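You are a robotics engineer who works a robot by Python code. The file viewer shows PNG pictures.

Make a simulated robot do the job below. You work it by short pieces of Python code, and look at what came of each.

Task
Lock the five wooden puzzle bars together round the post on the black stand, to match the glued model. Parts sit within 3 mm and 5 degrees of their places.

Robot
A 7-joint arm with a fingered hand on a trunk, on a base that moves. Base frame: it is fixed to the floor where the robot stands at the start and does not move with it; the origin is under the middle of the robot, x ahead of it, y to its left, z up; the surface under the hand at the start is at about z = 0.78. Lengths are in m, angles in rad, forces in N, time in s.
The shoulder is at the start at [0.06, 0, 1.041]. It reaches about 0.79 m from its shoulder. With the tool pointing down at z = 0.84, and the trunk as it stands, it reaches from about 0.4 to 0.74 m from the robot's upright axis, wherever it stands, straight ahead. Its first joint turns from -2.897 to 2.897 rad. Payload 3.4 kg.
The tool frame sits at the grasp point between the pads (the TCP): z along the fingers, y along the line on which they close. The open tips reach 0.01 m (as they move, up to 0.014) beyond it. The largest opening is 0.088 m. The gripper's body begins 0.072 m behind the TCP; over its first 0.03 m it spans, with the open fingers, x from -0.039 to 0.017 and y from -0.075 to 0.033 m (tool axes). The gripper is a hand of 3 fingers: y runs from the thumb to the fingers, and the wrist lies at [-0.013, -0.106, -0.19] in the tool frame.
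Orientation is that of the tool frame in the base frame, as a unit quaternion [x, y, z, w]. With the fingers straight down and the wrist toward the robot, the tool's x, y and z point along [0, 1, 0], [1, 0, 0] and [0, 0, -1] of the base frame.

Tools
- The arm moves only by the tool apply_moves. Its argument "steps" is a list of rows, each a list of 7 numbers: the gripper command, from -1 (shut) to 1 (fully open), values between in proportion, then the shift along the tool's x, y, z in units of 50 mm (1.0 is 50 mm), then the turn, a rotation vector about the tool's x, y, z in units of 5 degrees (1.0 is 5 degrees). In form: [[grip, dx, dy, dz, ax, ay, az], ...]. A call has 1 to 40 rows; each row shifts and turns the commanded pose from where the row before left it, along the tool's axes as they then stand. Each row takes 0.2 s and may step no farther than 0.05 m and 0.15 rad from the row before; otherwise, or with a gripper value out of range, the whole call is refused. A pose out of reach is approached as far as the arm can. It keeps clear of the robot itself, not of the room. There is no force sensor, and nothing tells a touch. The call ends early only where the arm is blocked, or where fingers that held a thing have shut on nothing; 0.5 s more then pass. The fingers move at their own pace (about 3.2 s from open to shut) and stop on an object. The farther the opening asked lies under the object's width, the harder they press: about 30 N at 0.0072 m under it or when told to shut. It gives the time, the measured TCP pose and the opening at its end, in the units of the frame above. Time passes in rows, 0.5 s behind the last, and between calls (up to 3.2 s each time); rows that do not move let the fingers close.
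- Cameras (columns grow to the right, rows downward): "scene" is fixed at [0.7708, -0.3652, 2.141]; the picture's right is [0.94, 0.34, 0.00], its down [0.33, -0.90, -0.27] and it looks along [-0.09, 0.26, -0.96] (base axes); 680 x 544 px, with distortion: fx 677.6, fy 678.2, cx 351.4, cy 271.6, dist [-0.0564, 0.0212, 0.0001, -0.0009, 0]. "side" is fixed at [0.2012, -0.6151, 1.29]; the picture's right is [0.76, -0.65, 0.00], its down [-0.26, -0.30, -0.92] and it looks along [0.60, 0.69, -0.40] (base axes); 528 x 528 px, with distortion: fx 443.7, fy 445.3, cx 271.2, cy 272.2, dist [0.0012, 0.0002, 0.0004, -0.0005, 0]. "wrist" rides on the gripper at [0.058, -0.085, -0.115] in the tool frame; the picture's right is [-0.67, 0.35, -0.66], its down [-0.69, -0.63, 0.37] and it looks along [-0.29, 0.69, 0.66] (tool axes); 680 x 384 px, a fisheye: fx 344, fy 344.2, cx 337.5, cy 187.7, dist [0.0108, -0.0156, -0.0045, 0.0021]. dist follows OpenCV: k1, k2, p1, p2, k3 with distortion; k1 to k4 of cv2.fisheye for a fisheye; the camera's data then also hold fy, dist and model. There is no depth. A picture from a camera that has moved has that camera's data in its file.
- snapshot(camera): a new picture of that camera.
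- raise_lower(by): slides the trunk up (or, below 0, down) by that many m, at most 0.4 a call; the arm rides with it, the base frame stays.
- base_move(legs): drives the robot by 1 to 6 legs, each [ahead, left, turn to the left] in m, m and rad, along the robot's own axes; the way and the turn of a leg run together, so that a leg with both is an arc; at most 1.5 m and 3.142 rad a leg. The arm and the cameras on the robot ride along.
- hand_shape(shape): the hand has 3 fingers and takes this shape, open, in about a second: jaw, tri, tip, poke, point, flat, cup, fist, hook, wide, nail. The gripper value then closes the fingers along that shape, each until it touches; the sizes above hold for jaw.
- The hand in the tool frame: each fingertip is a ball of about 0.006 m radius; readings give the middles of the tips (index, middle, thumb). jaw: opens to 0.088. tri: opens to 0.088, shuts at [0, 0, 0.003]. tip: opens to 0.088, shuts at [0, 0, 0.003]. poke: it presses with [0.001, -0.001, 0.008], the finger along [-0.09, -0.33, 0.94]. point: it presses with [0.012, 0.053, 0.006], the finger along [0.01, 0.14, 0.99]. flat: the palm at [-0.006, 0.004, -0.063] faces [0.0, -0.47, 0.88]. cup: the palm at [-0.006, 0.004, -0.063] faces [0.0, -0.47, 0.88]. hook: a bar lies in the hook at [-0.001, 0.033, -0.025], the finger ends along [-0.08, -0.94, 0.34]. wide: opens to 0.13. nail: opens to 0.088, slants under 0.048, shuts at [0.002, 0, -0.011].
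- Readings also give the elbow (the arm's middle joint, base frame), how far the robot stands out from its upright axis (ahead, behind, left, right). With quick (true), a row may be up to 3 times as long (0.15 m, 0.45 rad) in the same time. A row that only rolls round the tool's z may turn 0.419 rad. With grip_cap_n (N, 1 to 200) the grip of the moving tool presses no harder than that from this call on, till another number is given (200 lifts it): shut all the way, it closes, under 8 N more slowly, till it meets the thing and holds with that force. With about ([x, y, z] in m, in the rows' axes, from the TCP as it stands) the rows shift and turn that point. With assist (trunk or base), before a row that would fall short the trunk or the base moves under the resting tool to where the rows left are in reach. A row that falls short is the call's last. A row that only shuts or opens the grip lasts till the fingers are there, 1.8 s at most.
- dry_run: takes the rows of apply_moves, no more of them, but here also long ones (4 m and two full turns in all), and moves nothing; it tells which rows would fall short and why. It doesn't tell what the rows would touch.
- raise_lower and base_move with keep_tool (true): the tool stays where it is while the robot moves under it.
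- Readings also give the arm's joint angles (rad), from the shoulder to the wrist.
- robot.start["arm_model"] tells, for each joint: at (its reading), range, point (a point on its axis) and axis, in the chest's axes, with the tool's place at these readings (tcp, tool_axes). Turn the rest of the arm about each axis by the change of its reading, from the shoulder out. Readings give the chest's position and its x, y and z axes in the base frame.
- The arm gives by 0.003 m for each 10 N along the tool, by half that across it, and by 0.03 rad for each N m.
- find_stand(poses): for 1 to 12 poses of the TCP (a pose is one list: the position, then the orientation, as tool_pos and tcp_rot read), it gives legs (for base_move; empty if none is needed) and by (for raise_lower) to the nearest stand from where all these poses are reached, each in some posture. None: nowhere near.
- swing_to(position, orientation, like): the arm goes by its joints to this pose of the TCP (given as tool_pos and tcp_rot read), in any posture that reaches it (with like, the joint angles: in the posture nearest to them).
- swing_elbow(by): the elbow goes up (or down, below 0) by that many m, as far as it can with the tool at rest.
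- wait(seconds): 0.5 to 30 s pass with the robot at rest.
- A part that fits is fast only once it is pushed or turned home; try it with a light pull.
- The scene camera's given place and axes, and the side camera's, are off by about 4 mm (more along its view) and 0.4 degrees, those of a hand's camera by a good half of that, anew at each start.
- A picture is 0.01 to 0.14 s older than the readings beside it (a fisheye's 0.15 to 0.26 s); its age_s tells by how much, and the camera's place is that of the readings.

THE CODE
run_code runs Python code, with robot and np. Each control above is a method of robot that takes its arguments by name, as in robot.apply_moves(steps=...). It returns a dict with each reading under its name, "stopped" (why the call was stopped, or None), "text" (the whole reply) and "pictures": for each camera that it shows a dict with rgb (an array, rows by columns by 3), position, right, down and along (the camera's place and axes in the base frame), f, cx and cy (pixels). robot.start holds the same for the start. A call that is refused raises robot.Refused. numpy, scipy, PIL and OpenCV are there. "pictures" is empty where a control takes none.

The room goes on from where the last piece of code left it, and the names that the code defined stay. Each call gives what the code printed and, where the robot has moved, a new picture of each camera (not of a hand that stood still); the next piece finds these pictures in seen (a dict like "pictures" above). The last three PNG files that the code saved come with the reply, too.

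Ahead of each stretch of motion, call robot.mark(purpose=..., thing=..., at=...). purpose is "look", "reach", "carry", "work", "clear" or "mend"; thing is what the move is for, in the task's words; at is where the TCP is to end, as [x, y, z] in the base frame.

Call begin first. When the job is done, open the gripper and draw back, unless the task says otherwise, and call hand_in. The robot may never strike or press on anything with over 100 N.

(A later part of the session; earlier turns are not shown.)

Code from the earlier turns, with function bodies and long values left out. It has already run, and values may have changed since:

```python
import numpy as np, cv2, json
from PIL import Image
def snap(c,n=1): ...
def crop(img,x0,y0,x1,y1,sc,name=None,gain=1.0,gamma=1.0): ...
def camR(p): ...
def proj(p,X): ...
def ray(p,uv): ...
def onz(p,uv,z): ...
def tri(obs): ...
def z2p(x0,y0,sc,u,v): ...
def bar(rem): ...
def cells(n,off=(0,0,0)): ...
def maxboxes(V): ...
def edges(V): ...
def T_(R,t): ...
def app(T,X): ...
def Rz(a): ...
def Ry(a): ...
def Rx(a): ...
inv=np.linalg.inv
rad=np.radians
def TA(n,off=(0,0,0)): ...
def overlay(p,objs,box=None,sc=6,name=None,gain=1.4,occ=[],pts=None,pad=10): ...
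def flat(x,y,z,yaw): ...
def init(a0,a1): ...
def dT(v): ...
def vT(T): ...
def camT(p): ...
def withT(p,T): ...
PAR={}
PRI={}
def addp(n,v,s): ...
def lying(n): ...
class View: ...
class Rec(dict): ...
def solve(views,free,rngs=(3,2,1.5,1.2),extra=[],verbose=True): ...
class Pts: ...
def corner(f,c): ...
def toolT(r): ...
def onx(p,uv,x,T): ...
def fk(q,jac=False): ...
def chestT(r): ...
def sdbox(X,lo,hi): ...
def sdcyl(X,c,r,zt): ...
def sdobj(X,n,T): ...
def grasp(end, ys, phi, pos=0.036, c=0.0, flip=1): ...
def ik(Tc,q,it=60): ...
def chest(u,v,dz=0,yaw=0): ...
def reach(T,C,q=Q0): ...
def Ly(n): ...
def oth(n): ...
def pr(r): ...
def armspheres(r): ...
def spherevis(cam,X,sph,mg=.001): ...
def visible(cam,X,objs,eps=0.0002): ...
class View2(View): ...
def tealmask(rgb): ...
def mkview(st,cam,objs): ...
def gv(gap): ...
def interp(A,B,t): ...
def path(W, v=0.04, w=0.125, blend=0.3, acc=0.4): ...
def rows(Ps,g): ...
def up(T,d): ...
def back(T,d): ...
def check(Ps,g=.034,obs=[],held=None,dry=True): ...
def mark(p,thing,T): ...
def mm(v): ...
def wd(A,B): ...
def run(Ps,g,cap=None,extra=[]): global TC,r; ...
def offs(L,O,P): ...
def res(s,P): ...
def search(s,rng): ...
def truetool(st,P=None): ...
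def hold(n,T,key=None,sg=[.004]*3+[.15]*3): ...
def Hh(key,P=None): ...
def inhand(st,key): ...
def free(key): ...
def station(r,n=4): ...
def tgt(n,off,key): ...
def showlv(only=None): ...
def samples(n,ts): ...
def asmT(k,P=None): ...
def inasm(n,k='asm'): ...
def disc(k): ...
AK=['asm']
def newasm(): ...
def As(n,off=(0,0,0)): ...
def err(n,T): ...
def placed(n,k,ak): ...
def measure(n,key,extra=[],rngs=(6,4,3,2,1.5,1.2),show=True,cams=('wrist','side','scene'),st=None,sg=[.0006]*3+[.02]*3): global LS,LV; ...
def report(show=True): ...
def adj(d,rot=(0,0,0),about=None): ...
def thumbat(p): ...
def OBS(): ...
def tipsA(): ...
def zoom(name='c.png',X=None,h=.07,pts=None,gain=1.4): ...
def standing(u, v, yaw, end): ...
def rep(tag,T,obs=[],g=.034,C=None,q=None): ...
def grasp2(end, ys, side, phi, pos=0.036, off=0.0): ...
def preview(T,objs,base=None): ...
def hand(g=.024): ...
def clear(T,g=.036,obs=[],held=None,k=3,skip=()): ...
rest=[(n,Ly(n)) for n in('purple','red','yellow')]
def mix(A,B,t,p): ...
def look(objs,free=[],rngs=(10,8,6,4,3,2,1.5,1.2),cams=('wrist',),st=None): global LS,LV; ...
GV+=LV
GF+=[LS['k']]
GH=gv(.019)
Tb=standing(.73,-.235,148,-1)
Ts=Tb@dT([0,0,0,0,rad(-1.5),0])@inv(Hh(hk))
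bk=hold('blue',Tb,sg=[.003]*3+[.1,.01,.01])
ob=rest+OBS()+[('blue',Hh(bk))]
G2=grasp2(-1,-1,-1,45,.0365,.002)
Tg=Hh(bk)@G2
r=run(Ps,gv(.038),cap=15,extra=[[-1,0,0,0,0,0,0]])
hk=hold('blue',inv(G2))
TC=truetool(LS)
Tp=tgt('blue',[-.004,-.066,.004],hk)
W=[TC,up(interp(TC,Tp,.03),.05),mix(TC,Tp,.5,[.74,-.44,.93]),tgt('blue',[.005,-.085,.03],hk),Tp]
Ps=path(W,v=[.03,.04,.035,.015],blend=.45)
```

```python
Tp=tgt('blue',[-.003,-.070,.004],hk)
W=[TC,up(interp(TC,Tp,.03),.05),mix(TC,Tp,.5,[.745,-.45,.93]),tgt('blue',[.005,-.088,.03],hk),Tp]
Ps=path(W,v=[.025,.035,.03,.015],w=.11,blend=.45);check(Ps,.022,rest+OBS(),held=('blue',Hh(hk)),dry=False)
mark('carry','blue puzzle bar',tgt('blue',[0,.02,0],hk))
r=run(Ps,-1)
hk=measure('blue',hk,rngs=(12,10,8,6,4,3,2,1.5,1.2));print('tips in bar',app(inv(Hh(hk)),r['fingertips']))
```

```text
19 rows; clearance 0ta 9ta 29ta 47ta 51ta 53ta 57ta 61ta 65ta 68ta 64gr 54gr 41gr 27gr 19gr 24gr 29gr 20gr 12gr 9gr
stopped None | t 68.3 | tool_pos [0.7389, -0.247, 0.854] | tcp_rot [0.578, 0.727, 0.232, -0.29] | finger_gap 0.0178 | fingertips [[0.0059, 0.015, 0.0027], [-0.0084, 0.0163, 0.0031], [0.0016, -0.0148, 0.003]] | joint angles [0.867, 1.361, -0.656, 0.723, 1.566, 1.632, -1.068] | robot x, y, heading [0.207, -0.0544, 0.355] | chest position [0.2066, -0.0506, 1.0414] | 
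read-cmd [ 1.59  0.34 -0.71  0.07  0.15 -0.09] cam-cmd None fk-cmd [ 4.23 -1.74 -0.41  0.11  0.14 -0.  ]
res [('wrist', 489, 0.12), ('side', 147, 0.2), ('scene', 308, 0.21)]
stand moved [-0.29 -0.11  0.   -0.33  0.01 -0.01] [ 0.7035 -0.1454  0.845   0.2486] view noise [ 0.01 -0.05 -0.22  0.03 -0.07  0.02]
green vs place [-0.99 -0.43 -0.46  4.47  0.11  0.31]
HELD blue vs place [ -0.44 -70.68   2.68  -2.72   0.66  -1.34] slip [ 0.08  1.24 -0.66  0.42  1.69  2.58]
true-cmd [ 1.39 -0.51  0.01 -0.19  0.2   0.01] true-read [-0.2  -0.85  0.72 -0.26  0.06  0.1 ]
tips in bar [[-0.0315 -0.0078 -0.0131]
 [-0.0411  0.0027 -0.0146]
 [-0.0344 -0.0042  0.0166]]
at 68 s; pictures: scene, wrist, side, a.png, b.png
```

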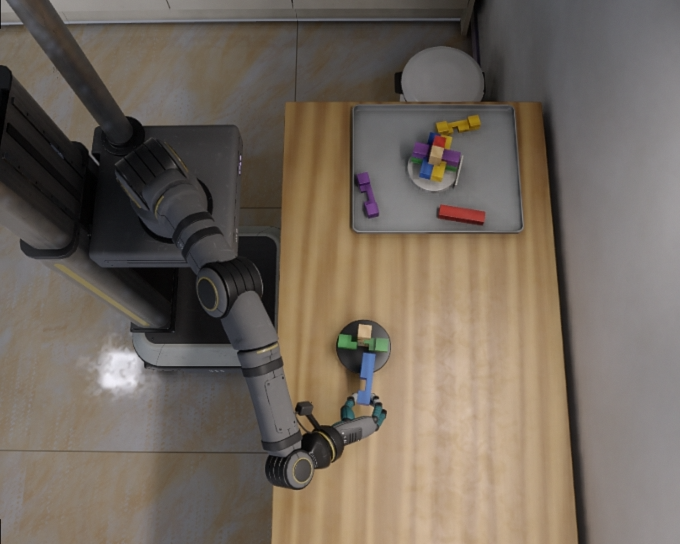

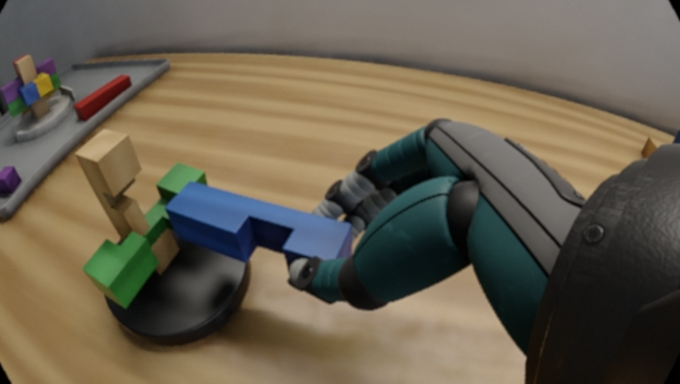

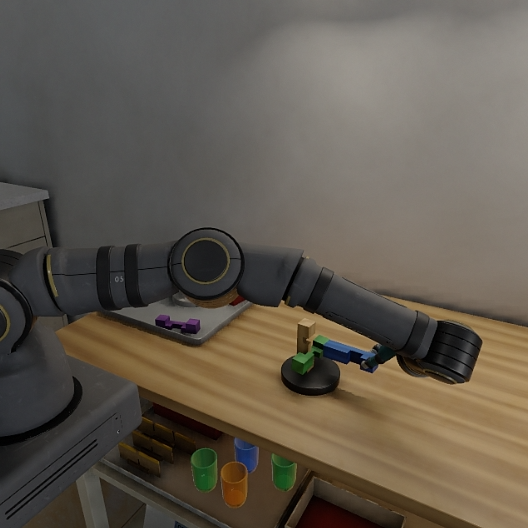

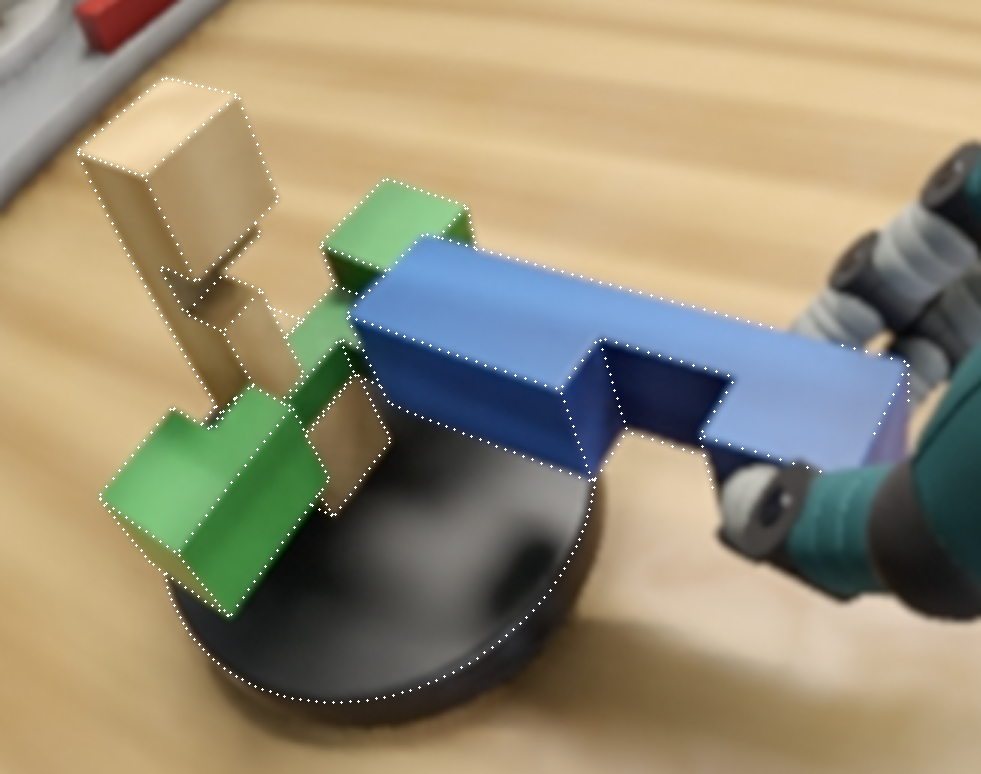

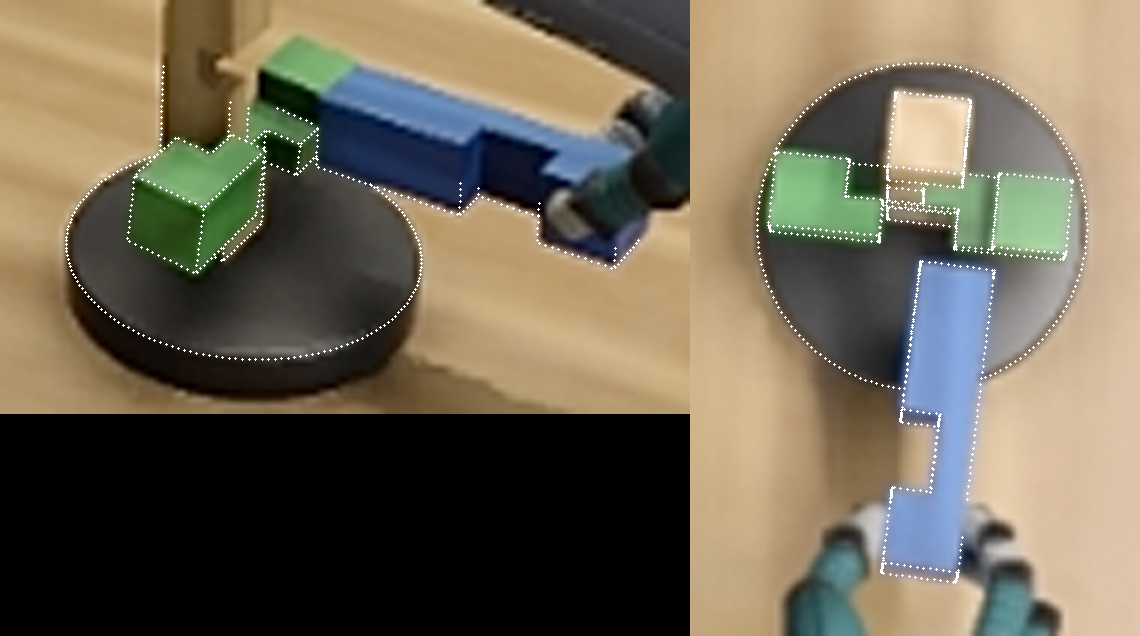

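```python
GV+=LV;GF+=LS['free']
class Tie:
    rob=100
    def __init__(s,f): s.f=f
    def res(s,P): return np.atleast_1d(s.f(P))
    def wts(s): return np.ones(len(s.res(PAR)))
TIES=[]
def tiez(ak):
    PRI[ak][1][2]=.01;TIES.append(Tie(lambda P:(P[ak][2]-P['asm'][2])/.00003))
tiez(AK[-1]);addp('cl',[.00025]*4,[.0003]*4)
solve(GV,GF+['cl'],rngs=(1.5,1.2),extra=TIES,verbose=['cl','wrist','scene','side','asm','ztray','biaswrist']);ASM0=PAR['asm'].copy();report(False)
TC=truetool(LS)
Ps=path([TC,tgt('blue',[-.003,-.065,.0005],hk),tgt('blue',[-.003,-.051,0],hk),tgt('blue',[-.0002,-.051,0],hk)],v=[.006,.006,.002],w=.04,blend=.2);check(Ps,.022,OBS(),held=('blue',Hh(hk)),dry=False)
r=run(Ps,-1)
hk=measure('blue',hk,sg=[.001]*3+[.03]*3)
def pt(n,key,p): return (app(inv(asmT(AK[-1]))@truetool(LS)@Hh(key),np.array(p)/1000)*1000-app(TA(n),np.array(p)/1000)*1000).round(2)
print('tip',pt('blue',hk,[48,0,0]))
```

```text
res [('scene', 887, 0.16), ('side', 726, 0.19), ('wrist', 621, 0.19), ('wrist', 437, 0.19), ('wrist', 814, 0.19), ('wrist', 429, 0.22), ('wrist', 327, 0.15), ('side', 104, 0.16), ('scene', 199, 0.18), ('wrist', 384, 0.16), ('side', 95, 0.21), ('scene', 192, 0.23), ('wrist', 432, 0.23), ('wrist', 490, 0.13), ('side', 146, 0.2), ('scene', 308, 0.22)]
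scene [-0.0023  0.0048  0.0074  0.0046 -0.0074 -0.0031] +- [0.0019 0.0021 0.0024 0.0015 0.0014 0.0014]
side [-0.0026  0.0001 -0.0004 -0.0029  0.0023 -0.0028] +- [0.0017 0.0017 0.0017 0.0013 0.0017 0.0013]
wrist [ 0.0011  0.0009 -0.0015 -0.0028  0.0006  0.0024] +- [0.0008 0.0009 0.001  0.0011 0.0011 0.0013]
ztray [0.7966] +- [0.0013]
asm [ 0.7052 -0.1517  0.845   0.2478] +- [0.0007 0.0007 0.0013 0.0028]
biaswrist [0.0017] +- [0.0373]
cl [0.0003 0.0003 0.0003 0.0003] +- [0.     0.0001 0.     0.    ]
green vs place [-1.05 -0.48 -0.39  4.44  0.16  0.28]
HELD blue vs place [ -0.62 -70.68   2.73  -2.72   0.69  -1.42] slip [-0.1   0.99 -0.48  0.43  1.67  2.58]
true-cmd [ 1.46 -0.24 -0.12 -0.19  0.22  0.01] true-read [-0.13 -0.58  0.59 -0.26  0.08  0.1 ]
7 rows; clearance 10gr 8gr 5gr 2gr 1gr 1gr 0gr -1gr
stopped None | t 69.8 | tool_pos [0.7354, -0.2306, 0.8488] | tcp_rot [0.561, 0.728, 0.247, -0.308] | finger_gap 0.0178 | fingertips [[0.0059, 0.015, 0.0027], [-0.0084, 0.0163, 0.0031], [0.0016, -0.0148, 0.003]] | joint angles [0.822, 1.358, -0.679, 0.798, 1.614, 1.672, -1.101] | robot x, y, heading [0.207, -0.0544, 0.355] | chest position [0.2052, -0.0514, 1.0387] | 
read-cmd [ 0.18 -2.07 -1.27  0.44 -0.05 -0.06] cam-cmd None fk-cmd [ 0.48 -3.34 -2.38  0.52 -0.04 -0.09]
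res [('wrist', 464, 0.14), ('side', 122, 0.24), ('scene', 294, 0.22)]
stand moved [ 0.06 -0.14  0.   -0.15  0.02 -0.  ] [ 0.7035 -0.1455  0.845   0.2476] view noise [ 1.41 -0.79 -0.41  0.01 -0.07  0.  ]
green vs place [-1.   -0.63 -0.29  4.34  0.07  0.22]
HELD blue vs place [ -1.12 -51.32  -0.3    0.43   0.02   0.07] slip [ 0.22  0.22 -0.14  0.16 -0.07 -0.09]
true-cmd [-1.06 -1.03 -0.33  0.37 -0.04 -0.15] true-read [-1.24  1.04  0.94 -0.06  0.01 -0.09]
tip [ -1.18 -51.32   0.06]
at 70 s; pictures: scene, wrist, side, a.png, b.png
```

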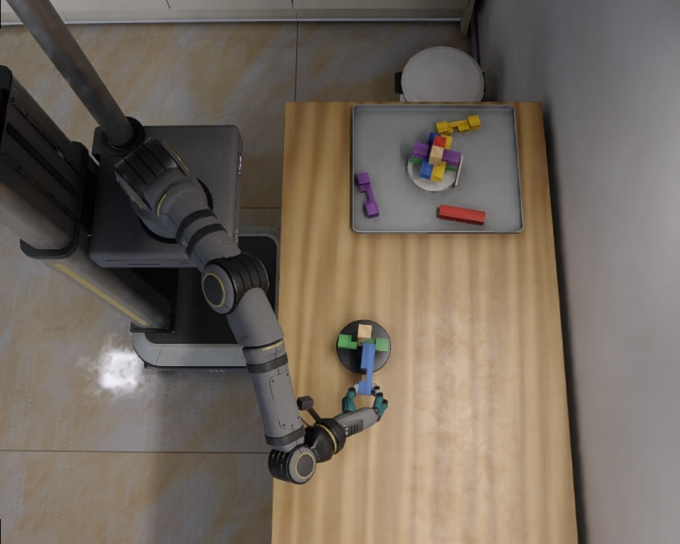

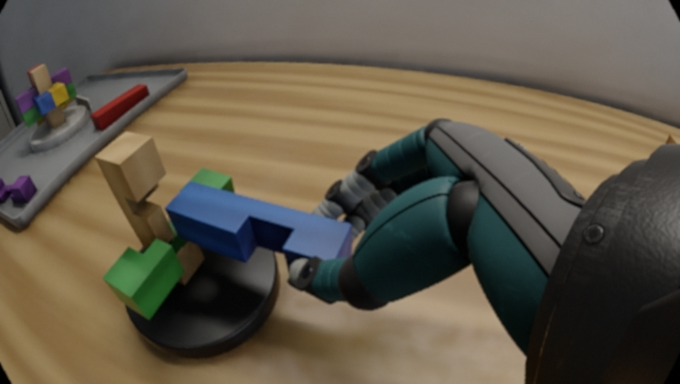

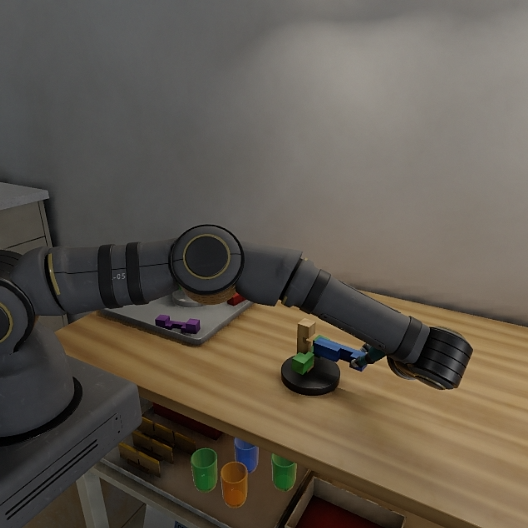

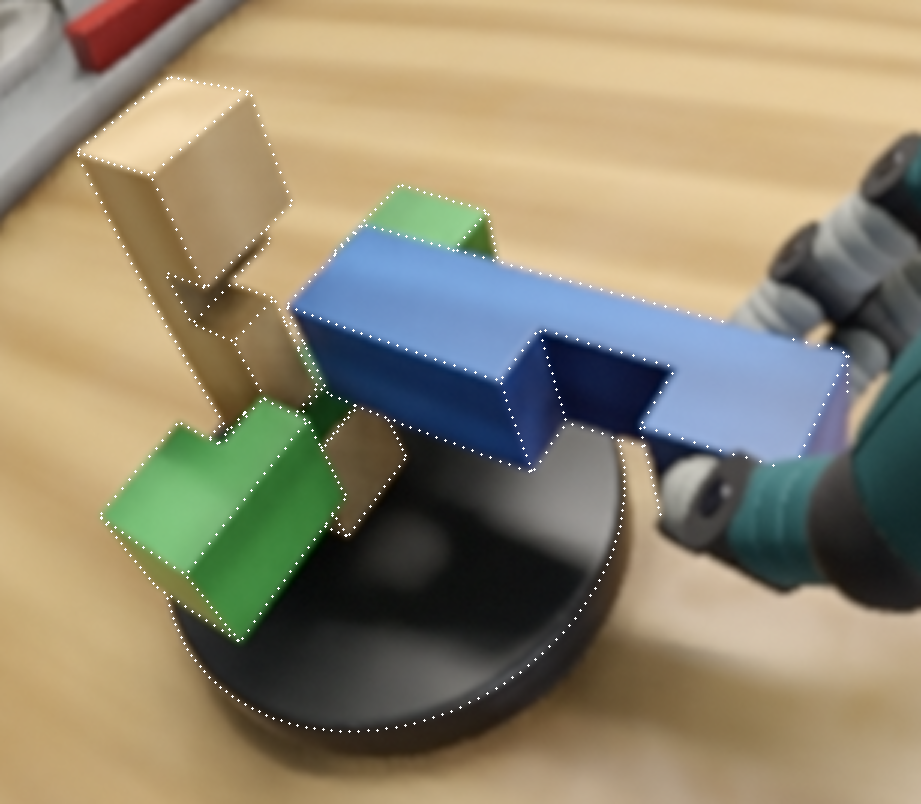

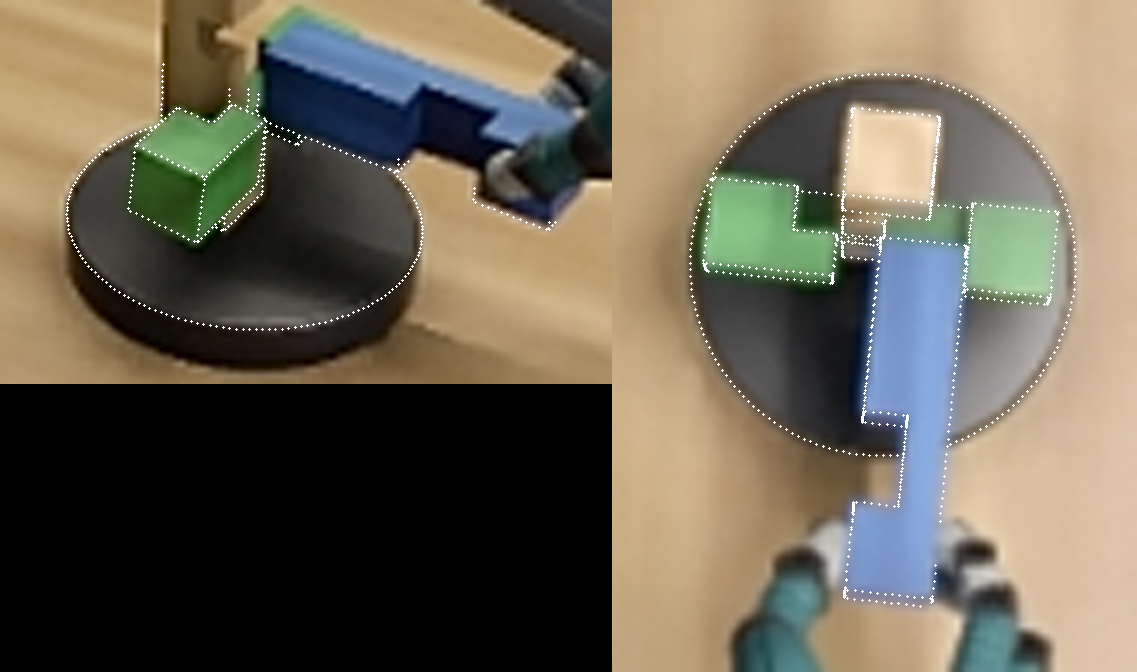

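```python
CL=.0003
TC=truetool(LS)
Ps=[TC,tgt('blue',[-.0003,-.051,0],hk),tgt('blue',[.0004,-.0505,0],hk)]+[tgt('blue',[.0004,y,0],hk) for y in(-.0495,-.048,-.0465,-.045)]
r=run(Ps,-1)
hk=measure('blue',hk,sg=[.001]*3+[.03]*3);print('tip',pt('blue',hk,[48,0,0]))
Cc=chestT(r);qn=np.array(r['joint angles']);ims=[]
for G in(grasp(-1,-1,35,flip=-1),grasp2(-1,1,1,60,.041)):
    ob=OBS()+[('blue',As('blue',[0,.018,0]))]
    rep('yellow',As('yellow',[0,0,-.001])@G,ob,g=.03);T=As('yellow',[0,0,.013])@G
    ims.append(preview(T,[('post',As('post')),('yellow',As('yellow',[0,0,.013]))]+ob))
Image.fromarray(np.vstack(ims)).save('c.png')
```

```text
stopped None | t 71.4 | tool_pos [0.7366, -0.224, 0.8497] | tcp_rot [0.562, 0.729, 0.246, -0.303] | finger_gap 0.0178 | fingertips [[0.0059, 0.015, 0.0027], [-0.0084, 0.0163, 0.0031], [0.0016, -0.0148, 0.003]] | joint angles [0.794, 1.333, -0.679, 0.853, 1.611, 1.658, -1.126] | robot x, y, heading [0.207, -0.0544, 0.355] | chest position [0.2052, -0.0514, 1.0387] | 
read-cmd [ 2.57 -0.97 -0.63  0.01 -0.25  0.04] cam-cmd None fk-cmd [ 2.73 -2.68 -2.88  0.11 -0.12  0.1 ]
res [('wrist', 530, 0.14), ('side', 129, 0.2), ('scene', 286, 0.21)]
stand moved [-0.12  0.12 -0.    0.08  0.01 -0.01] [ 0.7034 -0.1454  0.845   0.249 ] view noise [ 0.17  0.04  0.16 -0.01 -0.08  0.04]
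green vs place [ 1.04 -1.25 -0.26  4.58 -0.02  3.52]
HELD blue vs place [  1.59 -46.43  -0.28  -0.2   -0.01  -0.17] slip [-0.12 -0.16  0.14  0.02  0.12  0.11]
true-cmd [ 1.56 -0.78 -0.37 -0.09 -0.06  0.03] true-read [-1.02  0.18  0.26 -0.1   0.19 -0.01]
tip [  1.73 -46.43  -0.45]
yellow [(0, 'stand'), (10, 'blue'), (10, 'green')] w [ 0.42 -0.5   0.95] 0.87 [1.25 0.85 0.17 1.7  1.02 1.   0.74]
yellow [(1, 'blue'), (18, 'green'), (32, 'post')] w [ 0.47 -0.58  0.93] 0.66 [ 1.36  1.26  0.48  1.06  0.65  1.35 -0.93]
at 71 s; pictures: scene, wrist, side, a.png, b.png, c.png
```

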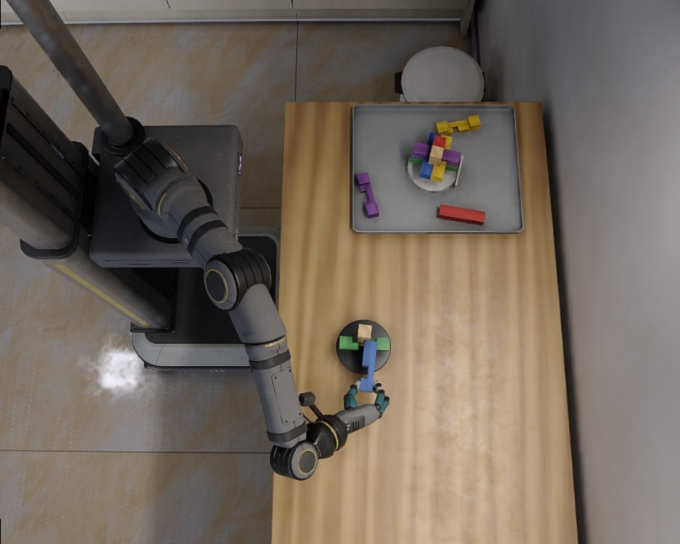

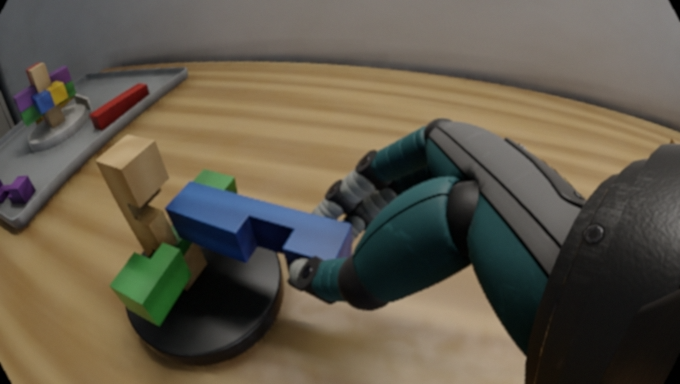

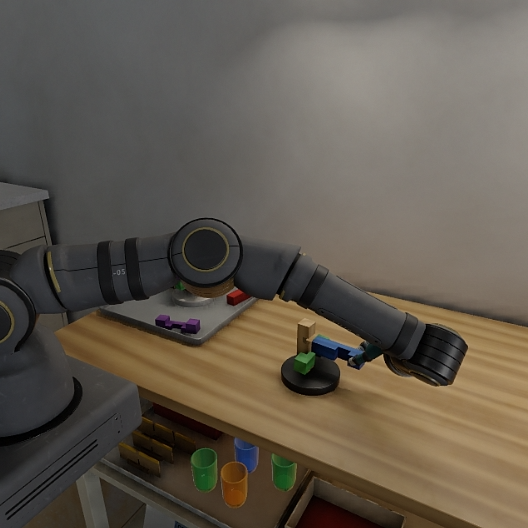

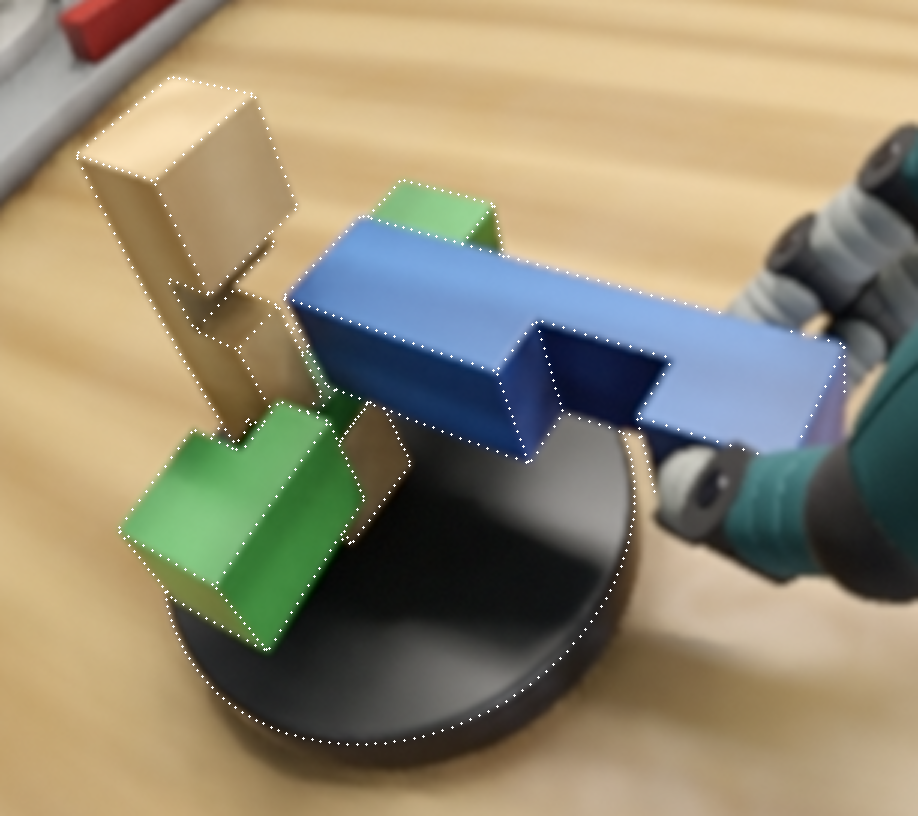

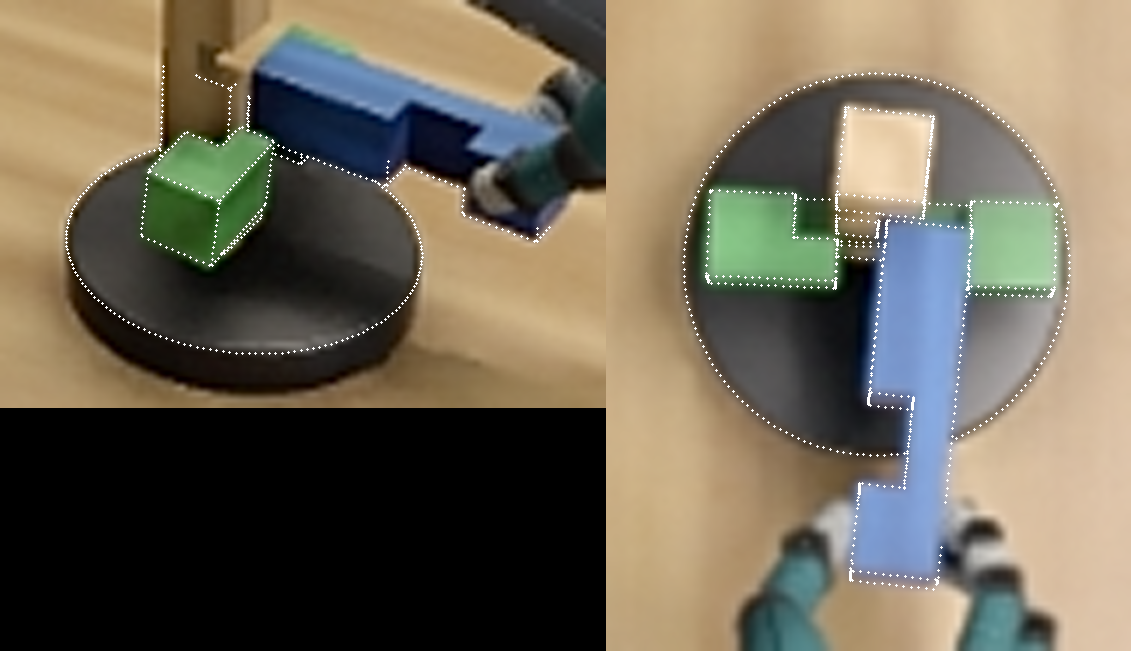

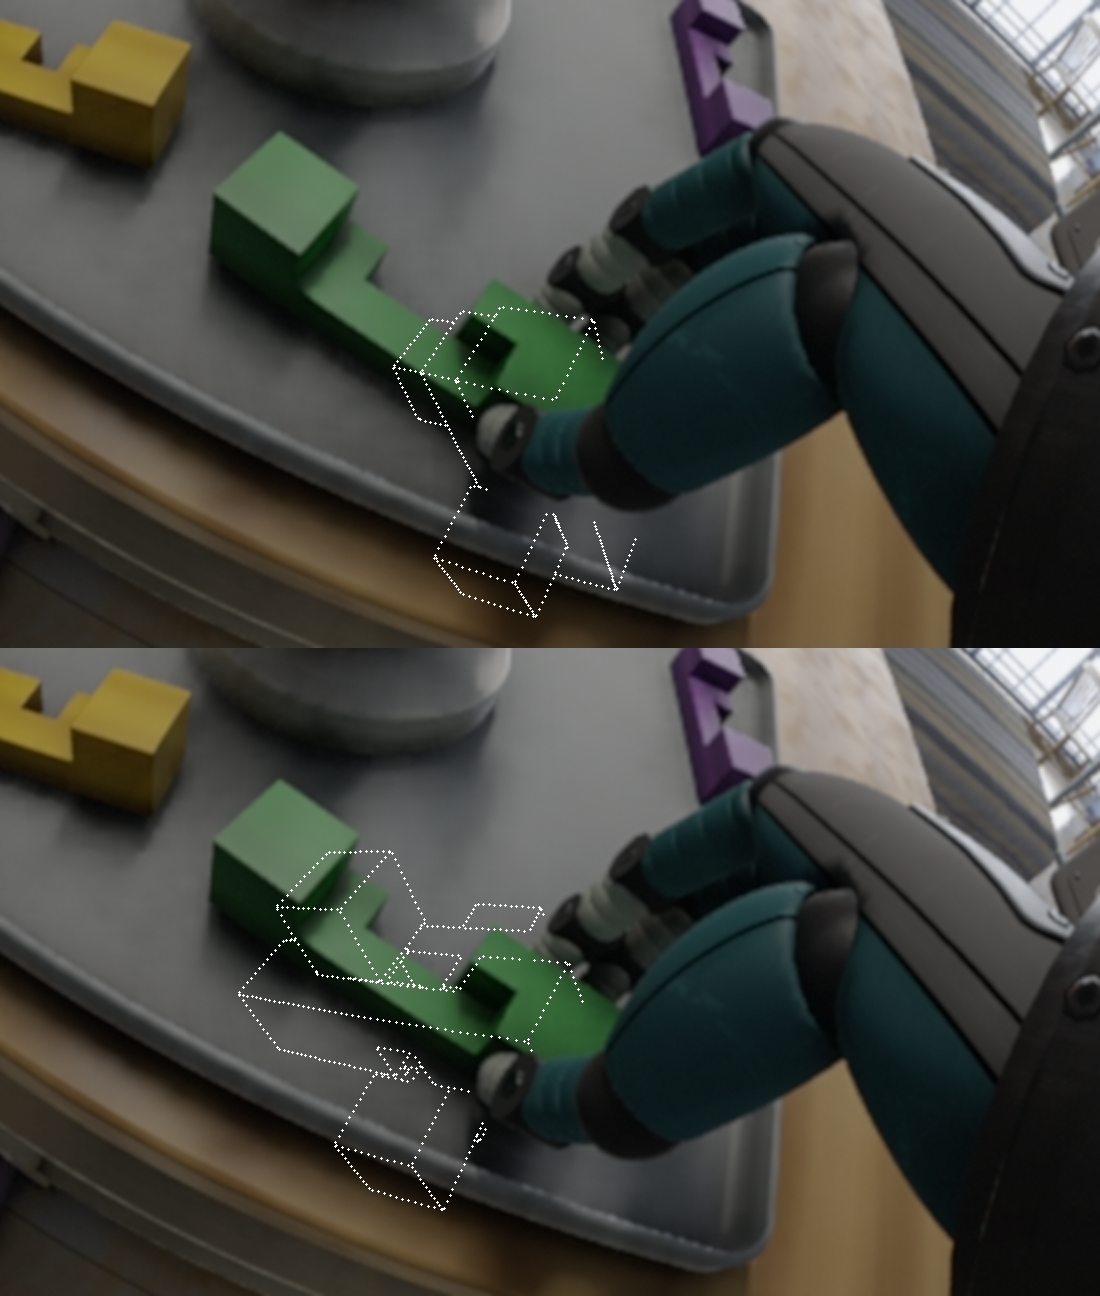

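```python
TC=truetool(LS)
Ps=[TC]+[tgt('blue',[x,y,z],hk) for x,y,z in[(.001,-.0455,0),(.0005,-.044,0),(.0005,-.042,0),(.0005,-.040,0),(.0005,-.0385,0)]]
r=run(Ps,-1)
hk=measure('blue',hk,sg=[.001]*3+[.03]*3);print('tip',pt('blue',hk,[48,0,0]))
```

```text
stopped None | t 72.9 | tool_pos [0.7337, -0.2165, 0.8499] | tcp_rot [0.561, 0.729, 0.246, -0.305] | finger_gap 0.0176 | fingertips [[0.0055, 0.0162, 0.0034], [-0.0097, 0.0162, 0.0032], [0.0002, -0.0147, 0.0028]] | joint angles [0.763, 1.299, -0.679, 0.93, 1.604, 1.651, -1.157] | robot x, y, heading [0.207, -0.0544, 0.355] | chest position [0.2052, -0.0514, 1.0387] | 
read-cmd [ 1.02 -0.1  -0.21  0.07 -0.11 -0.02] cam-cmd None fk-cmd [ 1.   -2.27 -2.42 -0.03 -0.03 -0.14]
res [('wrist', 503, 0.15), ('side', 134, 0.2), ('scene', 275, 0.22)]
stand moved [-0.09 -0.07 -0.   -0.17  0.02 -0.01] [ 0.7033 -0.1455  0.845   0.246 ] view noise [ 0.45  1.81  0.13 -0.04 -0.09  0.04]
green vs place [ 1.21 -1.35 -0.25  4.6  -0.1   3.87]
HELD blue vs place [  1.31 -38.41  -0.55   0.27   0.33   0.38] slip [-0.52 -0.03  0.4   0.36 -0.44 -0.44]
true-cmd [ 0.69  0.73 -0.47 -0.15 -0.06 -0.23] true-read [-0.33  0.83 -0.26 -0.23  0.04 -0.21]
tip [  0.99 -38.42  -0.32]
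at 73 s; pictures: scene, wrist, side, a.png, b.png
```

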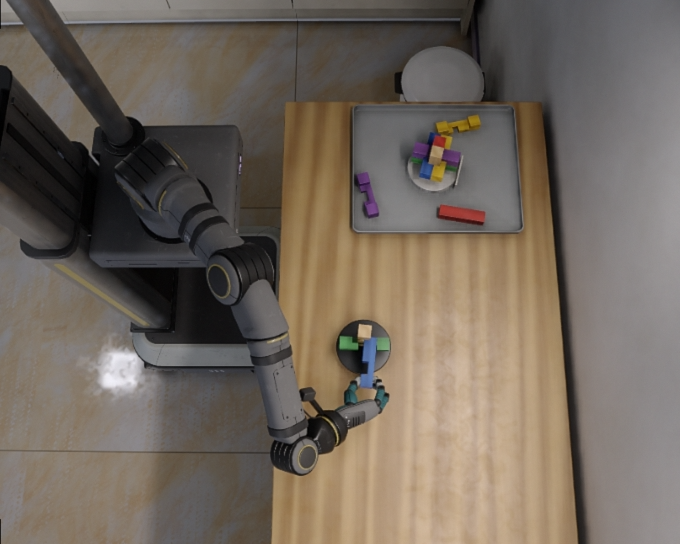

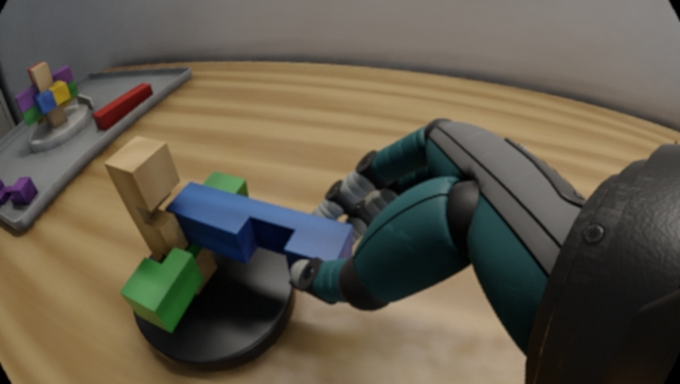

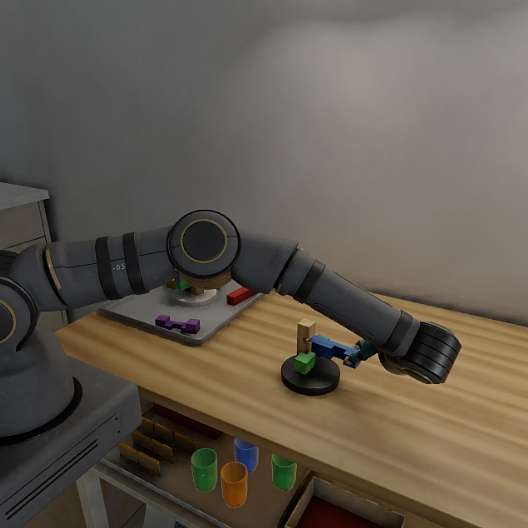

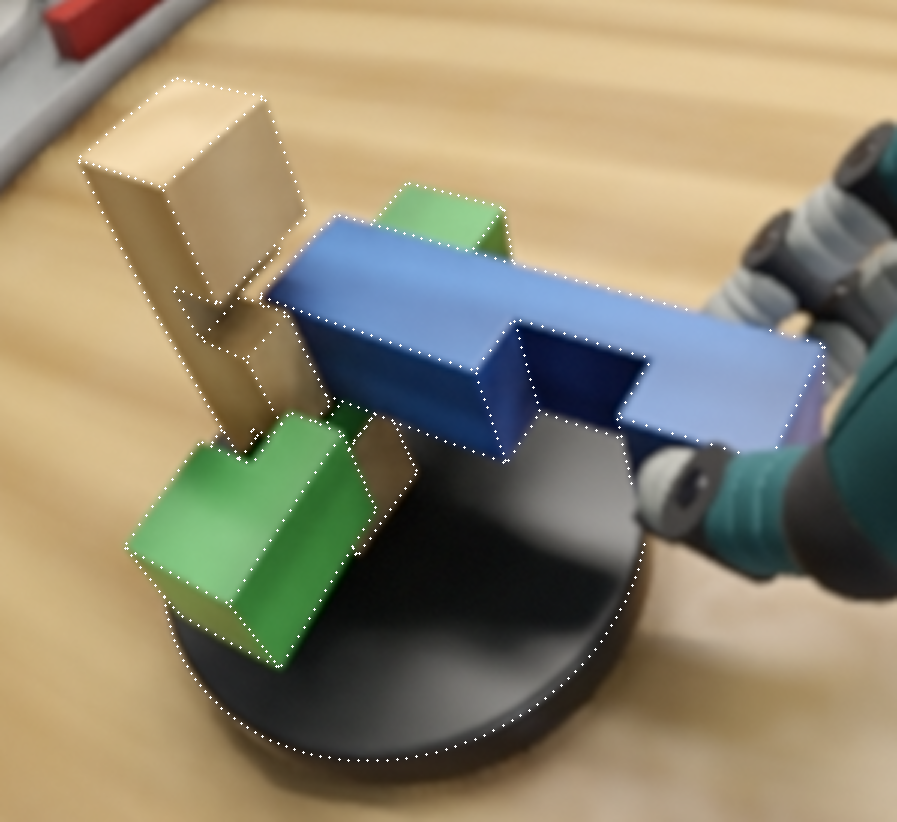

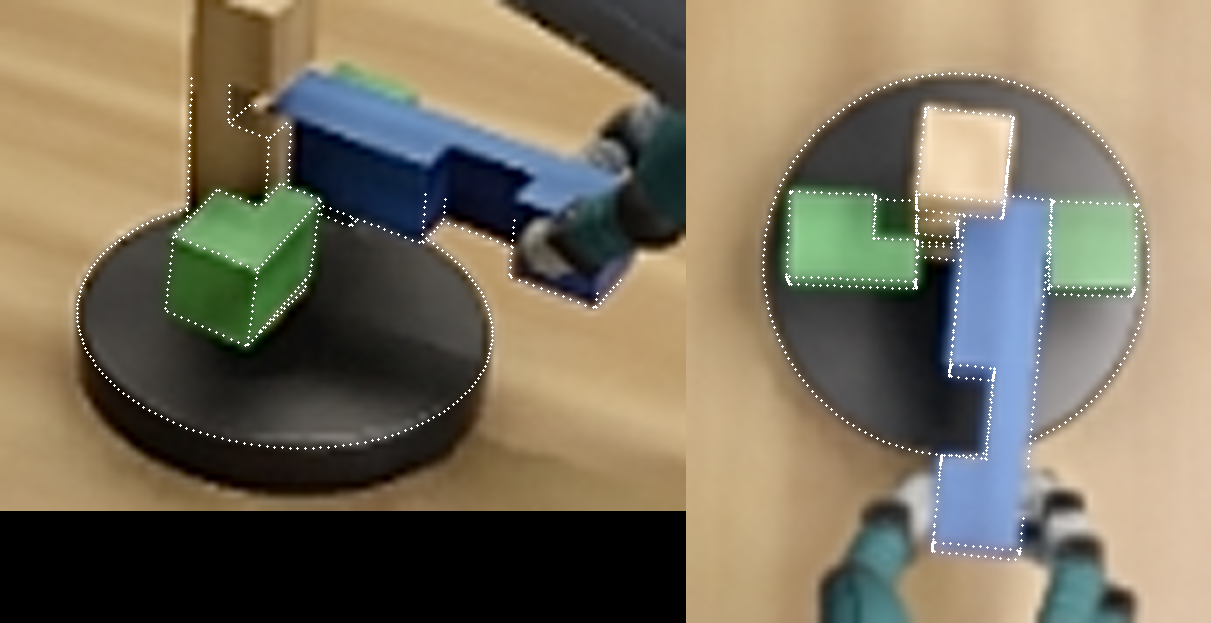

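```python
TC=truetool(LS)
Ps=[TC]+[adj(d) for d in[(-.6,0,.3),(-1.1,.5,.55),(-1.1,2,.55),(-1.1,3.5,.55),(-1.1,5,.55),(-1.1,6,.55)]]
r=run(Ps,-1)
hk=measure('blue',hk,sg=[.001]*3+[.03]*3);print('tip',pt('blue',hk,[48,0,0]))
```

```text
stopped None | t 74.6 | tool_pos [0.7315, -0.2115, 0.851] | tcp_rot [0.561, 0.729, 0.246, -0.305] | finger_gap 0.0176 | fingertips [[0.0055, 0.0162, 0.0034], [-0.0097, 0.0162, 0.0032], [0.0002, -0.0147, 0.0028]] | joint angles [0.74, 1.274, -0.679, 0.986, 1.6, 1.646, -1.18] | robot x, y, heading [0.207, -0.0544, 0.355] | chest position [0.2052, -0.0514, 1.0387] | 
read-cmd [ 0.66 -1.38  0.81  0.23 -0.04  0.21] cam-cmd None fk-cmd [ 0.44 -2.71 -2.06  0.15  0.01  0.1 ]
res [('wrist', 491, 0.14), ('side', 146, 0.21), ('scene', 267, 0.18)]
stand moved [ 0.03 -0.02 -0.01  0.1   0.02 -0.02] [ 0.7034 -0.1455  0.845   0.2478] view noise [ 1.29 -0.54  0.29  0.02 -0.09  0.07]
green vs place [ 1.26 -1.3  -0.27  4.59 -0.18  3.83]
HELD blue vs place [  0.15 -32.51   0.18  -0.53   0.3    0.25] slip [-0.12  0.4  -0.   -0.    0.09  0.8 ]
true-cmd [ 0.05  0.03  0.57  0.01 -0.04  0.06] true-read [-0.61  1.41 -0.24 -0.21 -0.   -0.15]
tip [ -0.06 -32.52  -0.27]
at 75 s; pictures: scene, wrist, side, a.png, b.png
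```

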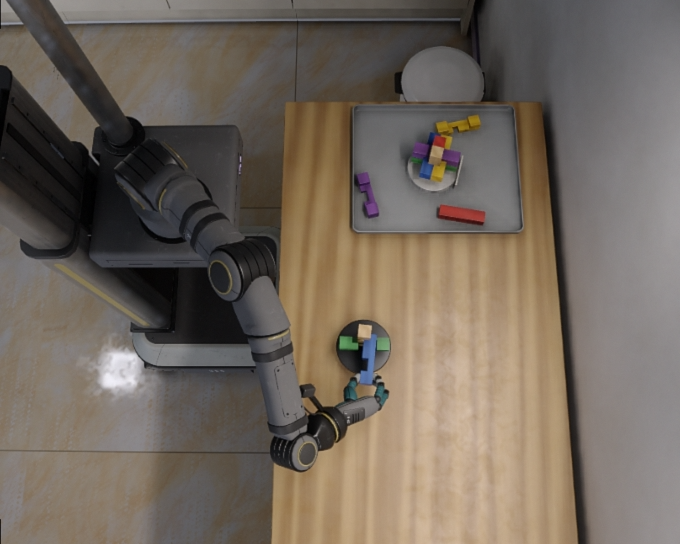

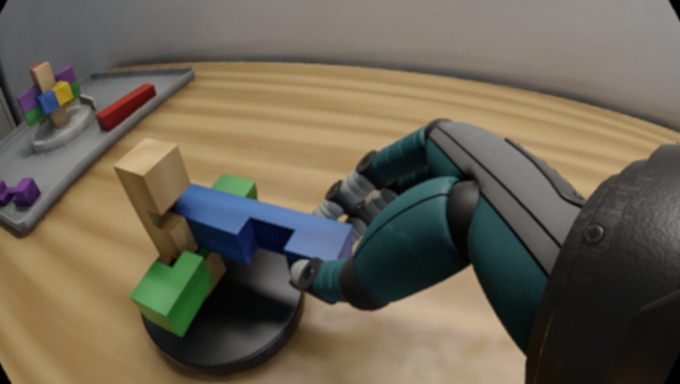

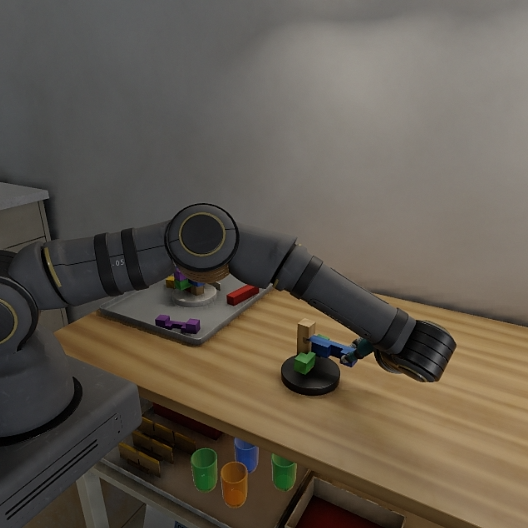

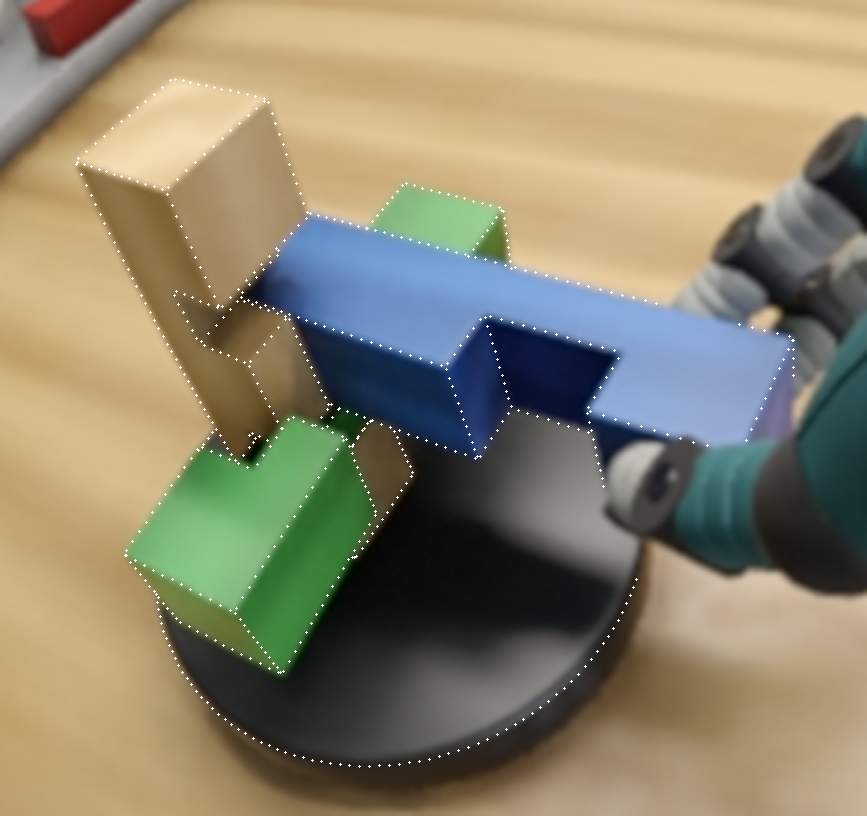

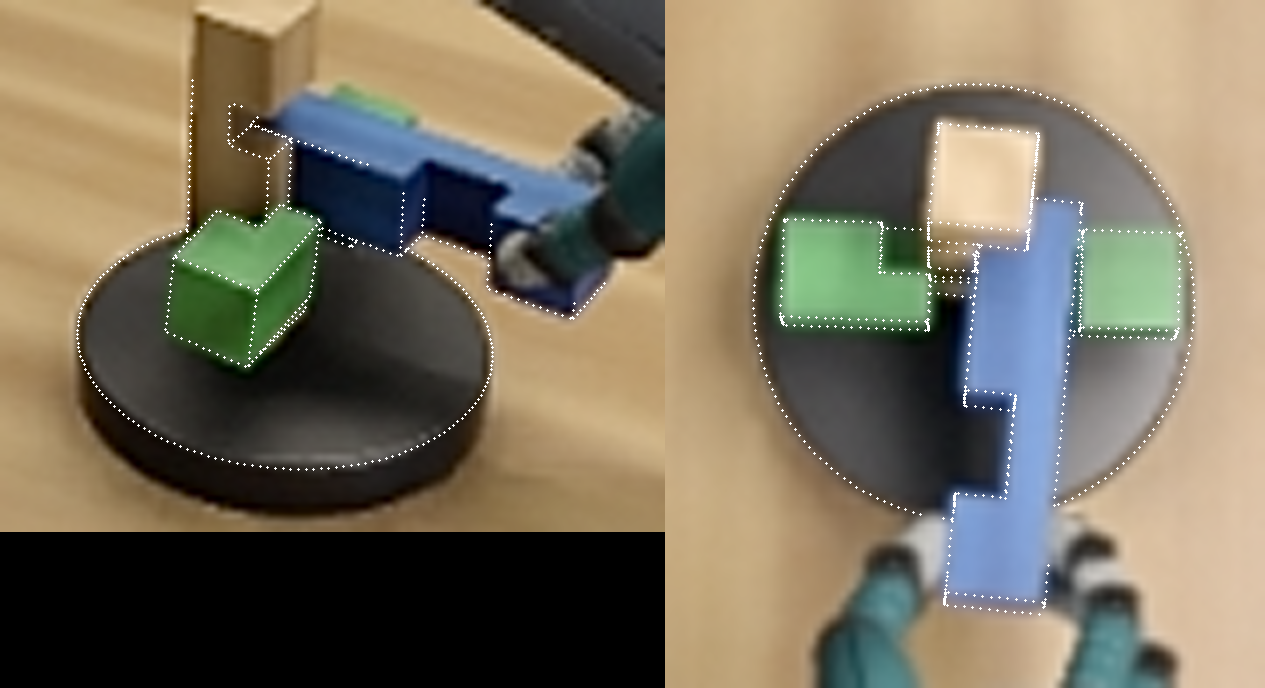

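```python
TC=truetool(LS)
r=run(path([TC,tgt('blue',[0,.006,0],hk)],v=.005,acc=.34),-1)
hk=measure('blue',hk,sg=[.001]*3+[.03]*3);print(tipsA())
```

```text
stopped None | t 77.2 | tool_pos [0.7197, -0.1737, 0.8504] | tcp_rot [0.562, 0.727, 0.248, -0.307] | finger_gap 0.0176 | fingertips [[0.0055, 0.0162, 0.0034], [-0.0097, 0.0162, 0.0032], [0.0002, -0.0147, 0.0028]] | joint angles [0.621, 1.157, -0.67, 1.246, 1.588, 1.602, -1.276] | robot x, y, heading [0.207, -0.0544, 0.355] | chest position [0.2053, -0.0512, 1.0387] | 
read-cmd [-1.43 -0.82  0.16 -0.06  0.29  0.18] cam-cmd None fk-cmd [ 0.04 -1.45 -1.89 -0.05  0.28  0.27]
res [('wrist', 447, 0.13), ('side', 172, 0.19), ('scene', 262, 0.21)]
stand moved [-0.06  0.02 -0.    0.14  0.02 -0.02] [ 0.7033 -0.1455  0.845   0.2502] view noise [ 0.13  0.56  0.85  0.06 -0.1  -0.01]
green vs place [ 1.3  -1.2  -0.32  4.69 -0.05  3.88]
HELD blue vs place [ 0.06  7.33 -0.38 -0.07  0.71 -1.12] slip [-0.11 -0.18 -0.56  0.3   1.19 -0.03]
true-cmd [-0.76  1.37 -0.48 -0.19  0.39  0.21] true-read [ 0.67  2.19 -0.64 -0.13  0.09  0.03]
[[ 26.3 -23.2   6.6]
 [ 26.4 -33.8  -4.3]
 [ -4.6 -27.2   2.8]]
at 77 s; pictures: scene, wrist, side, a.png, b.png
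```

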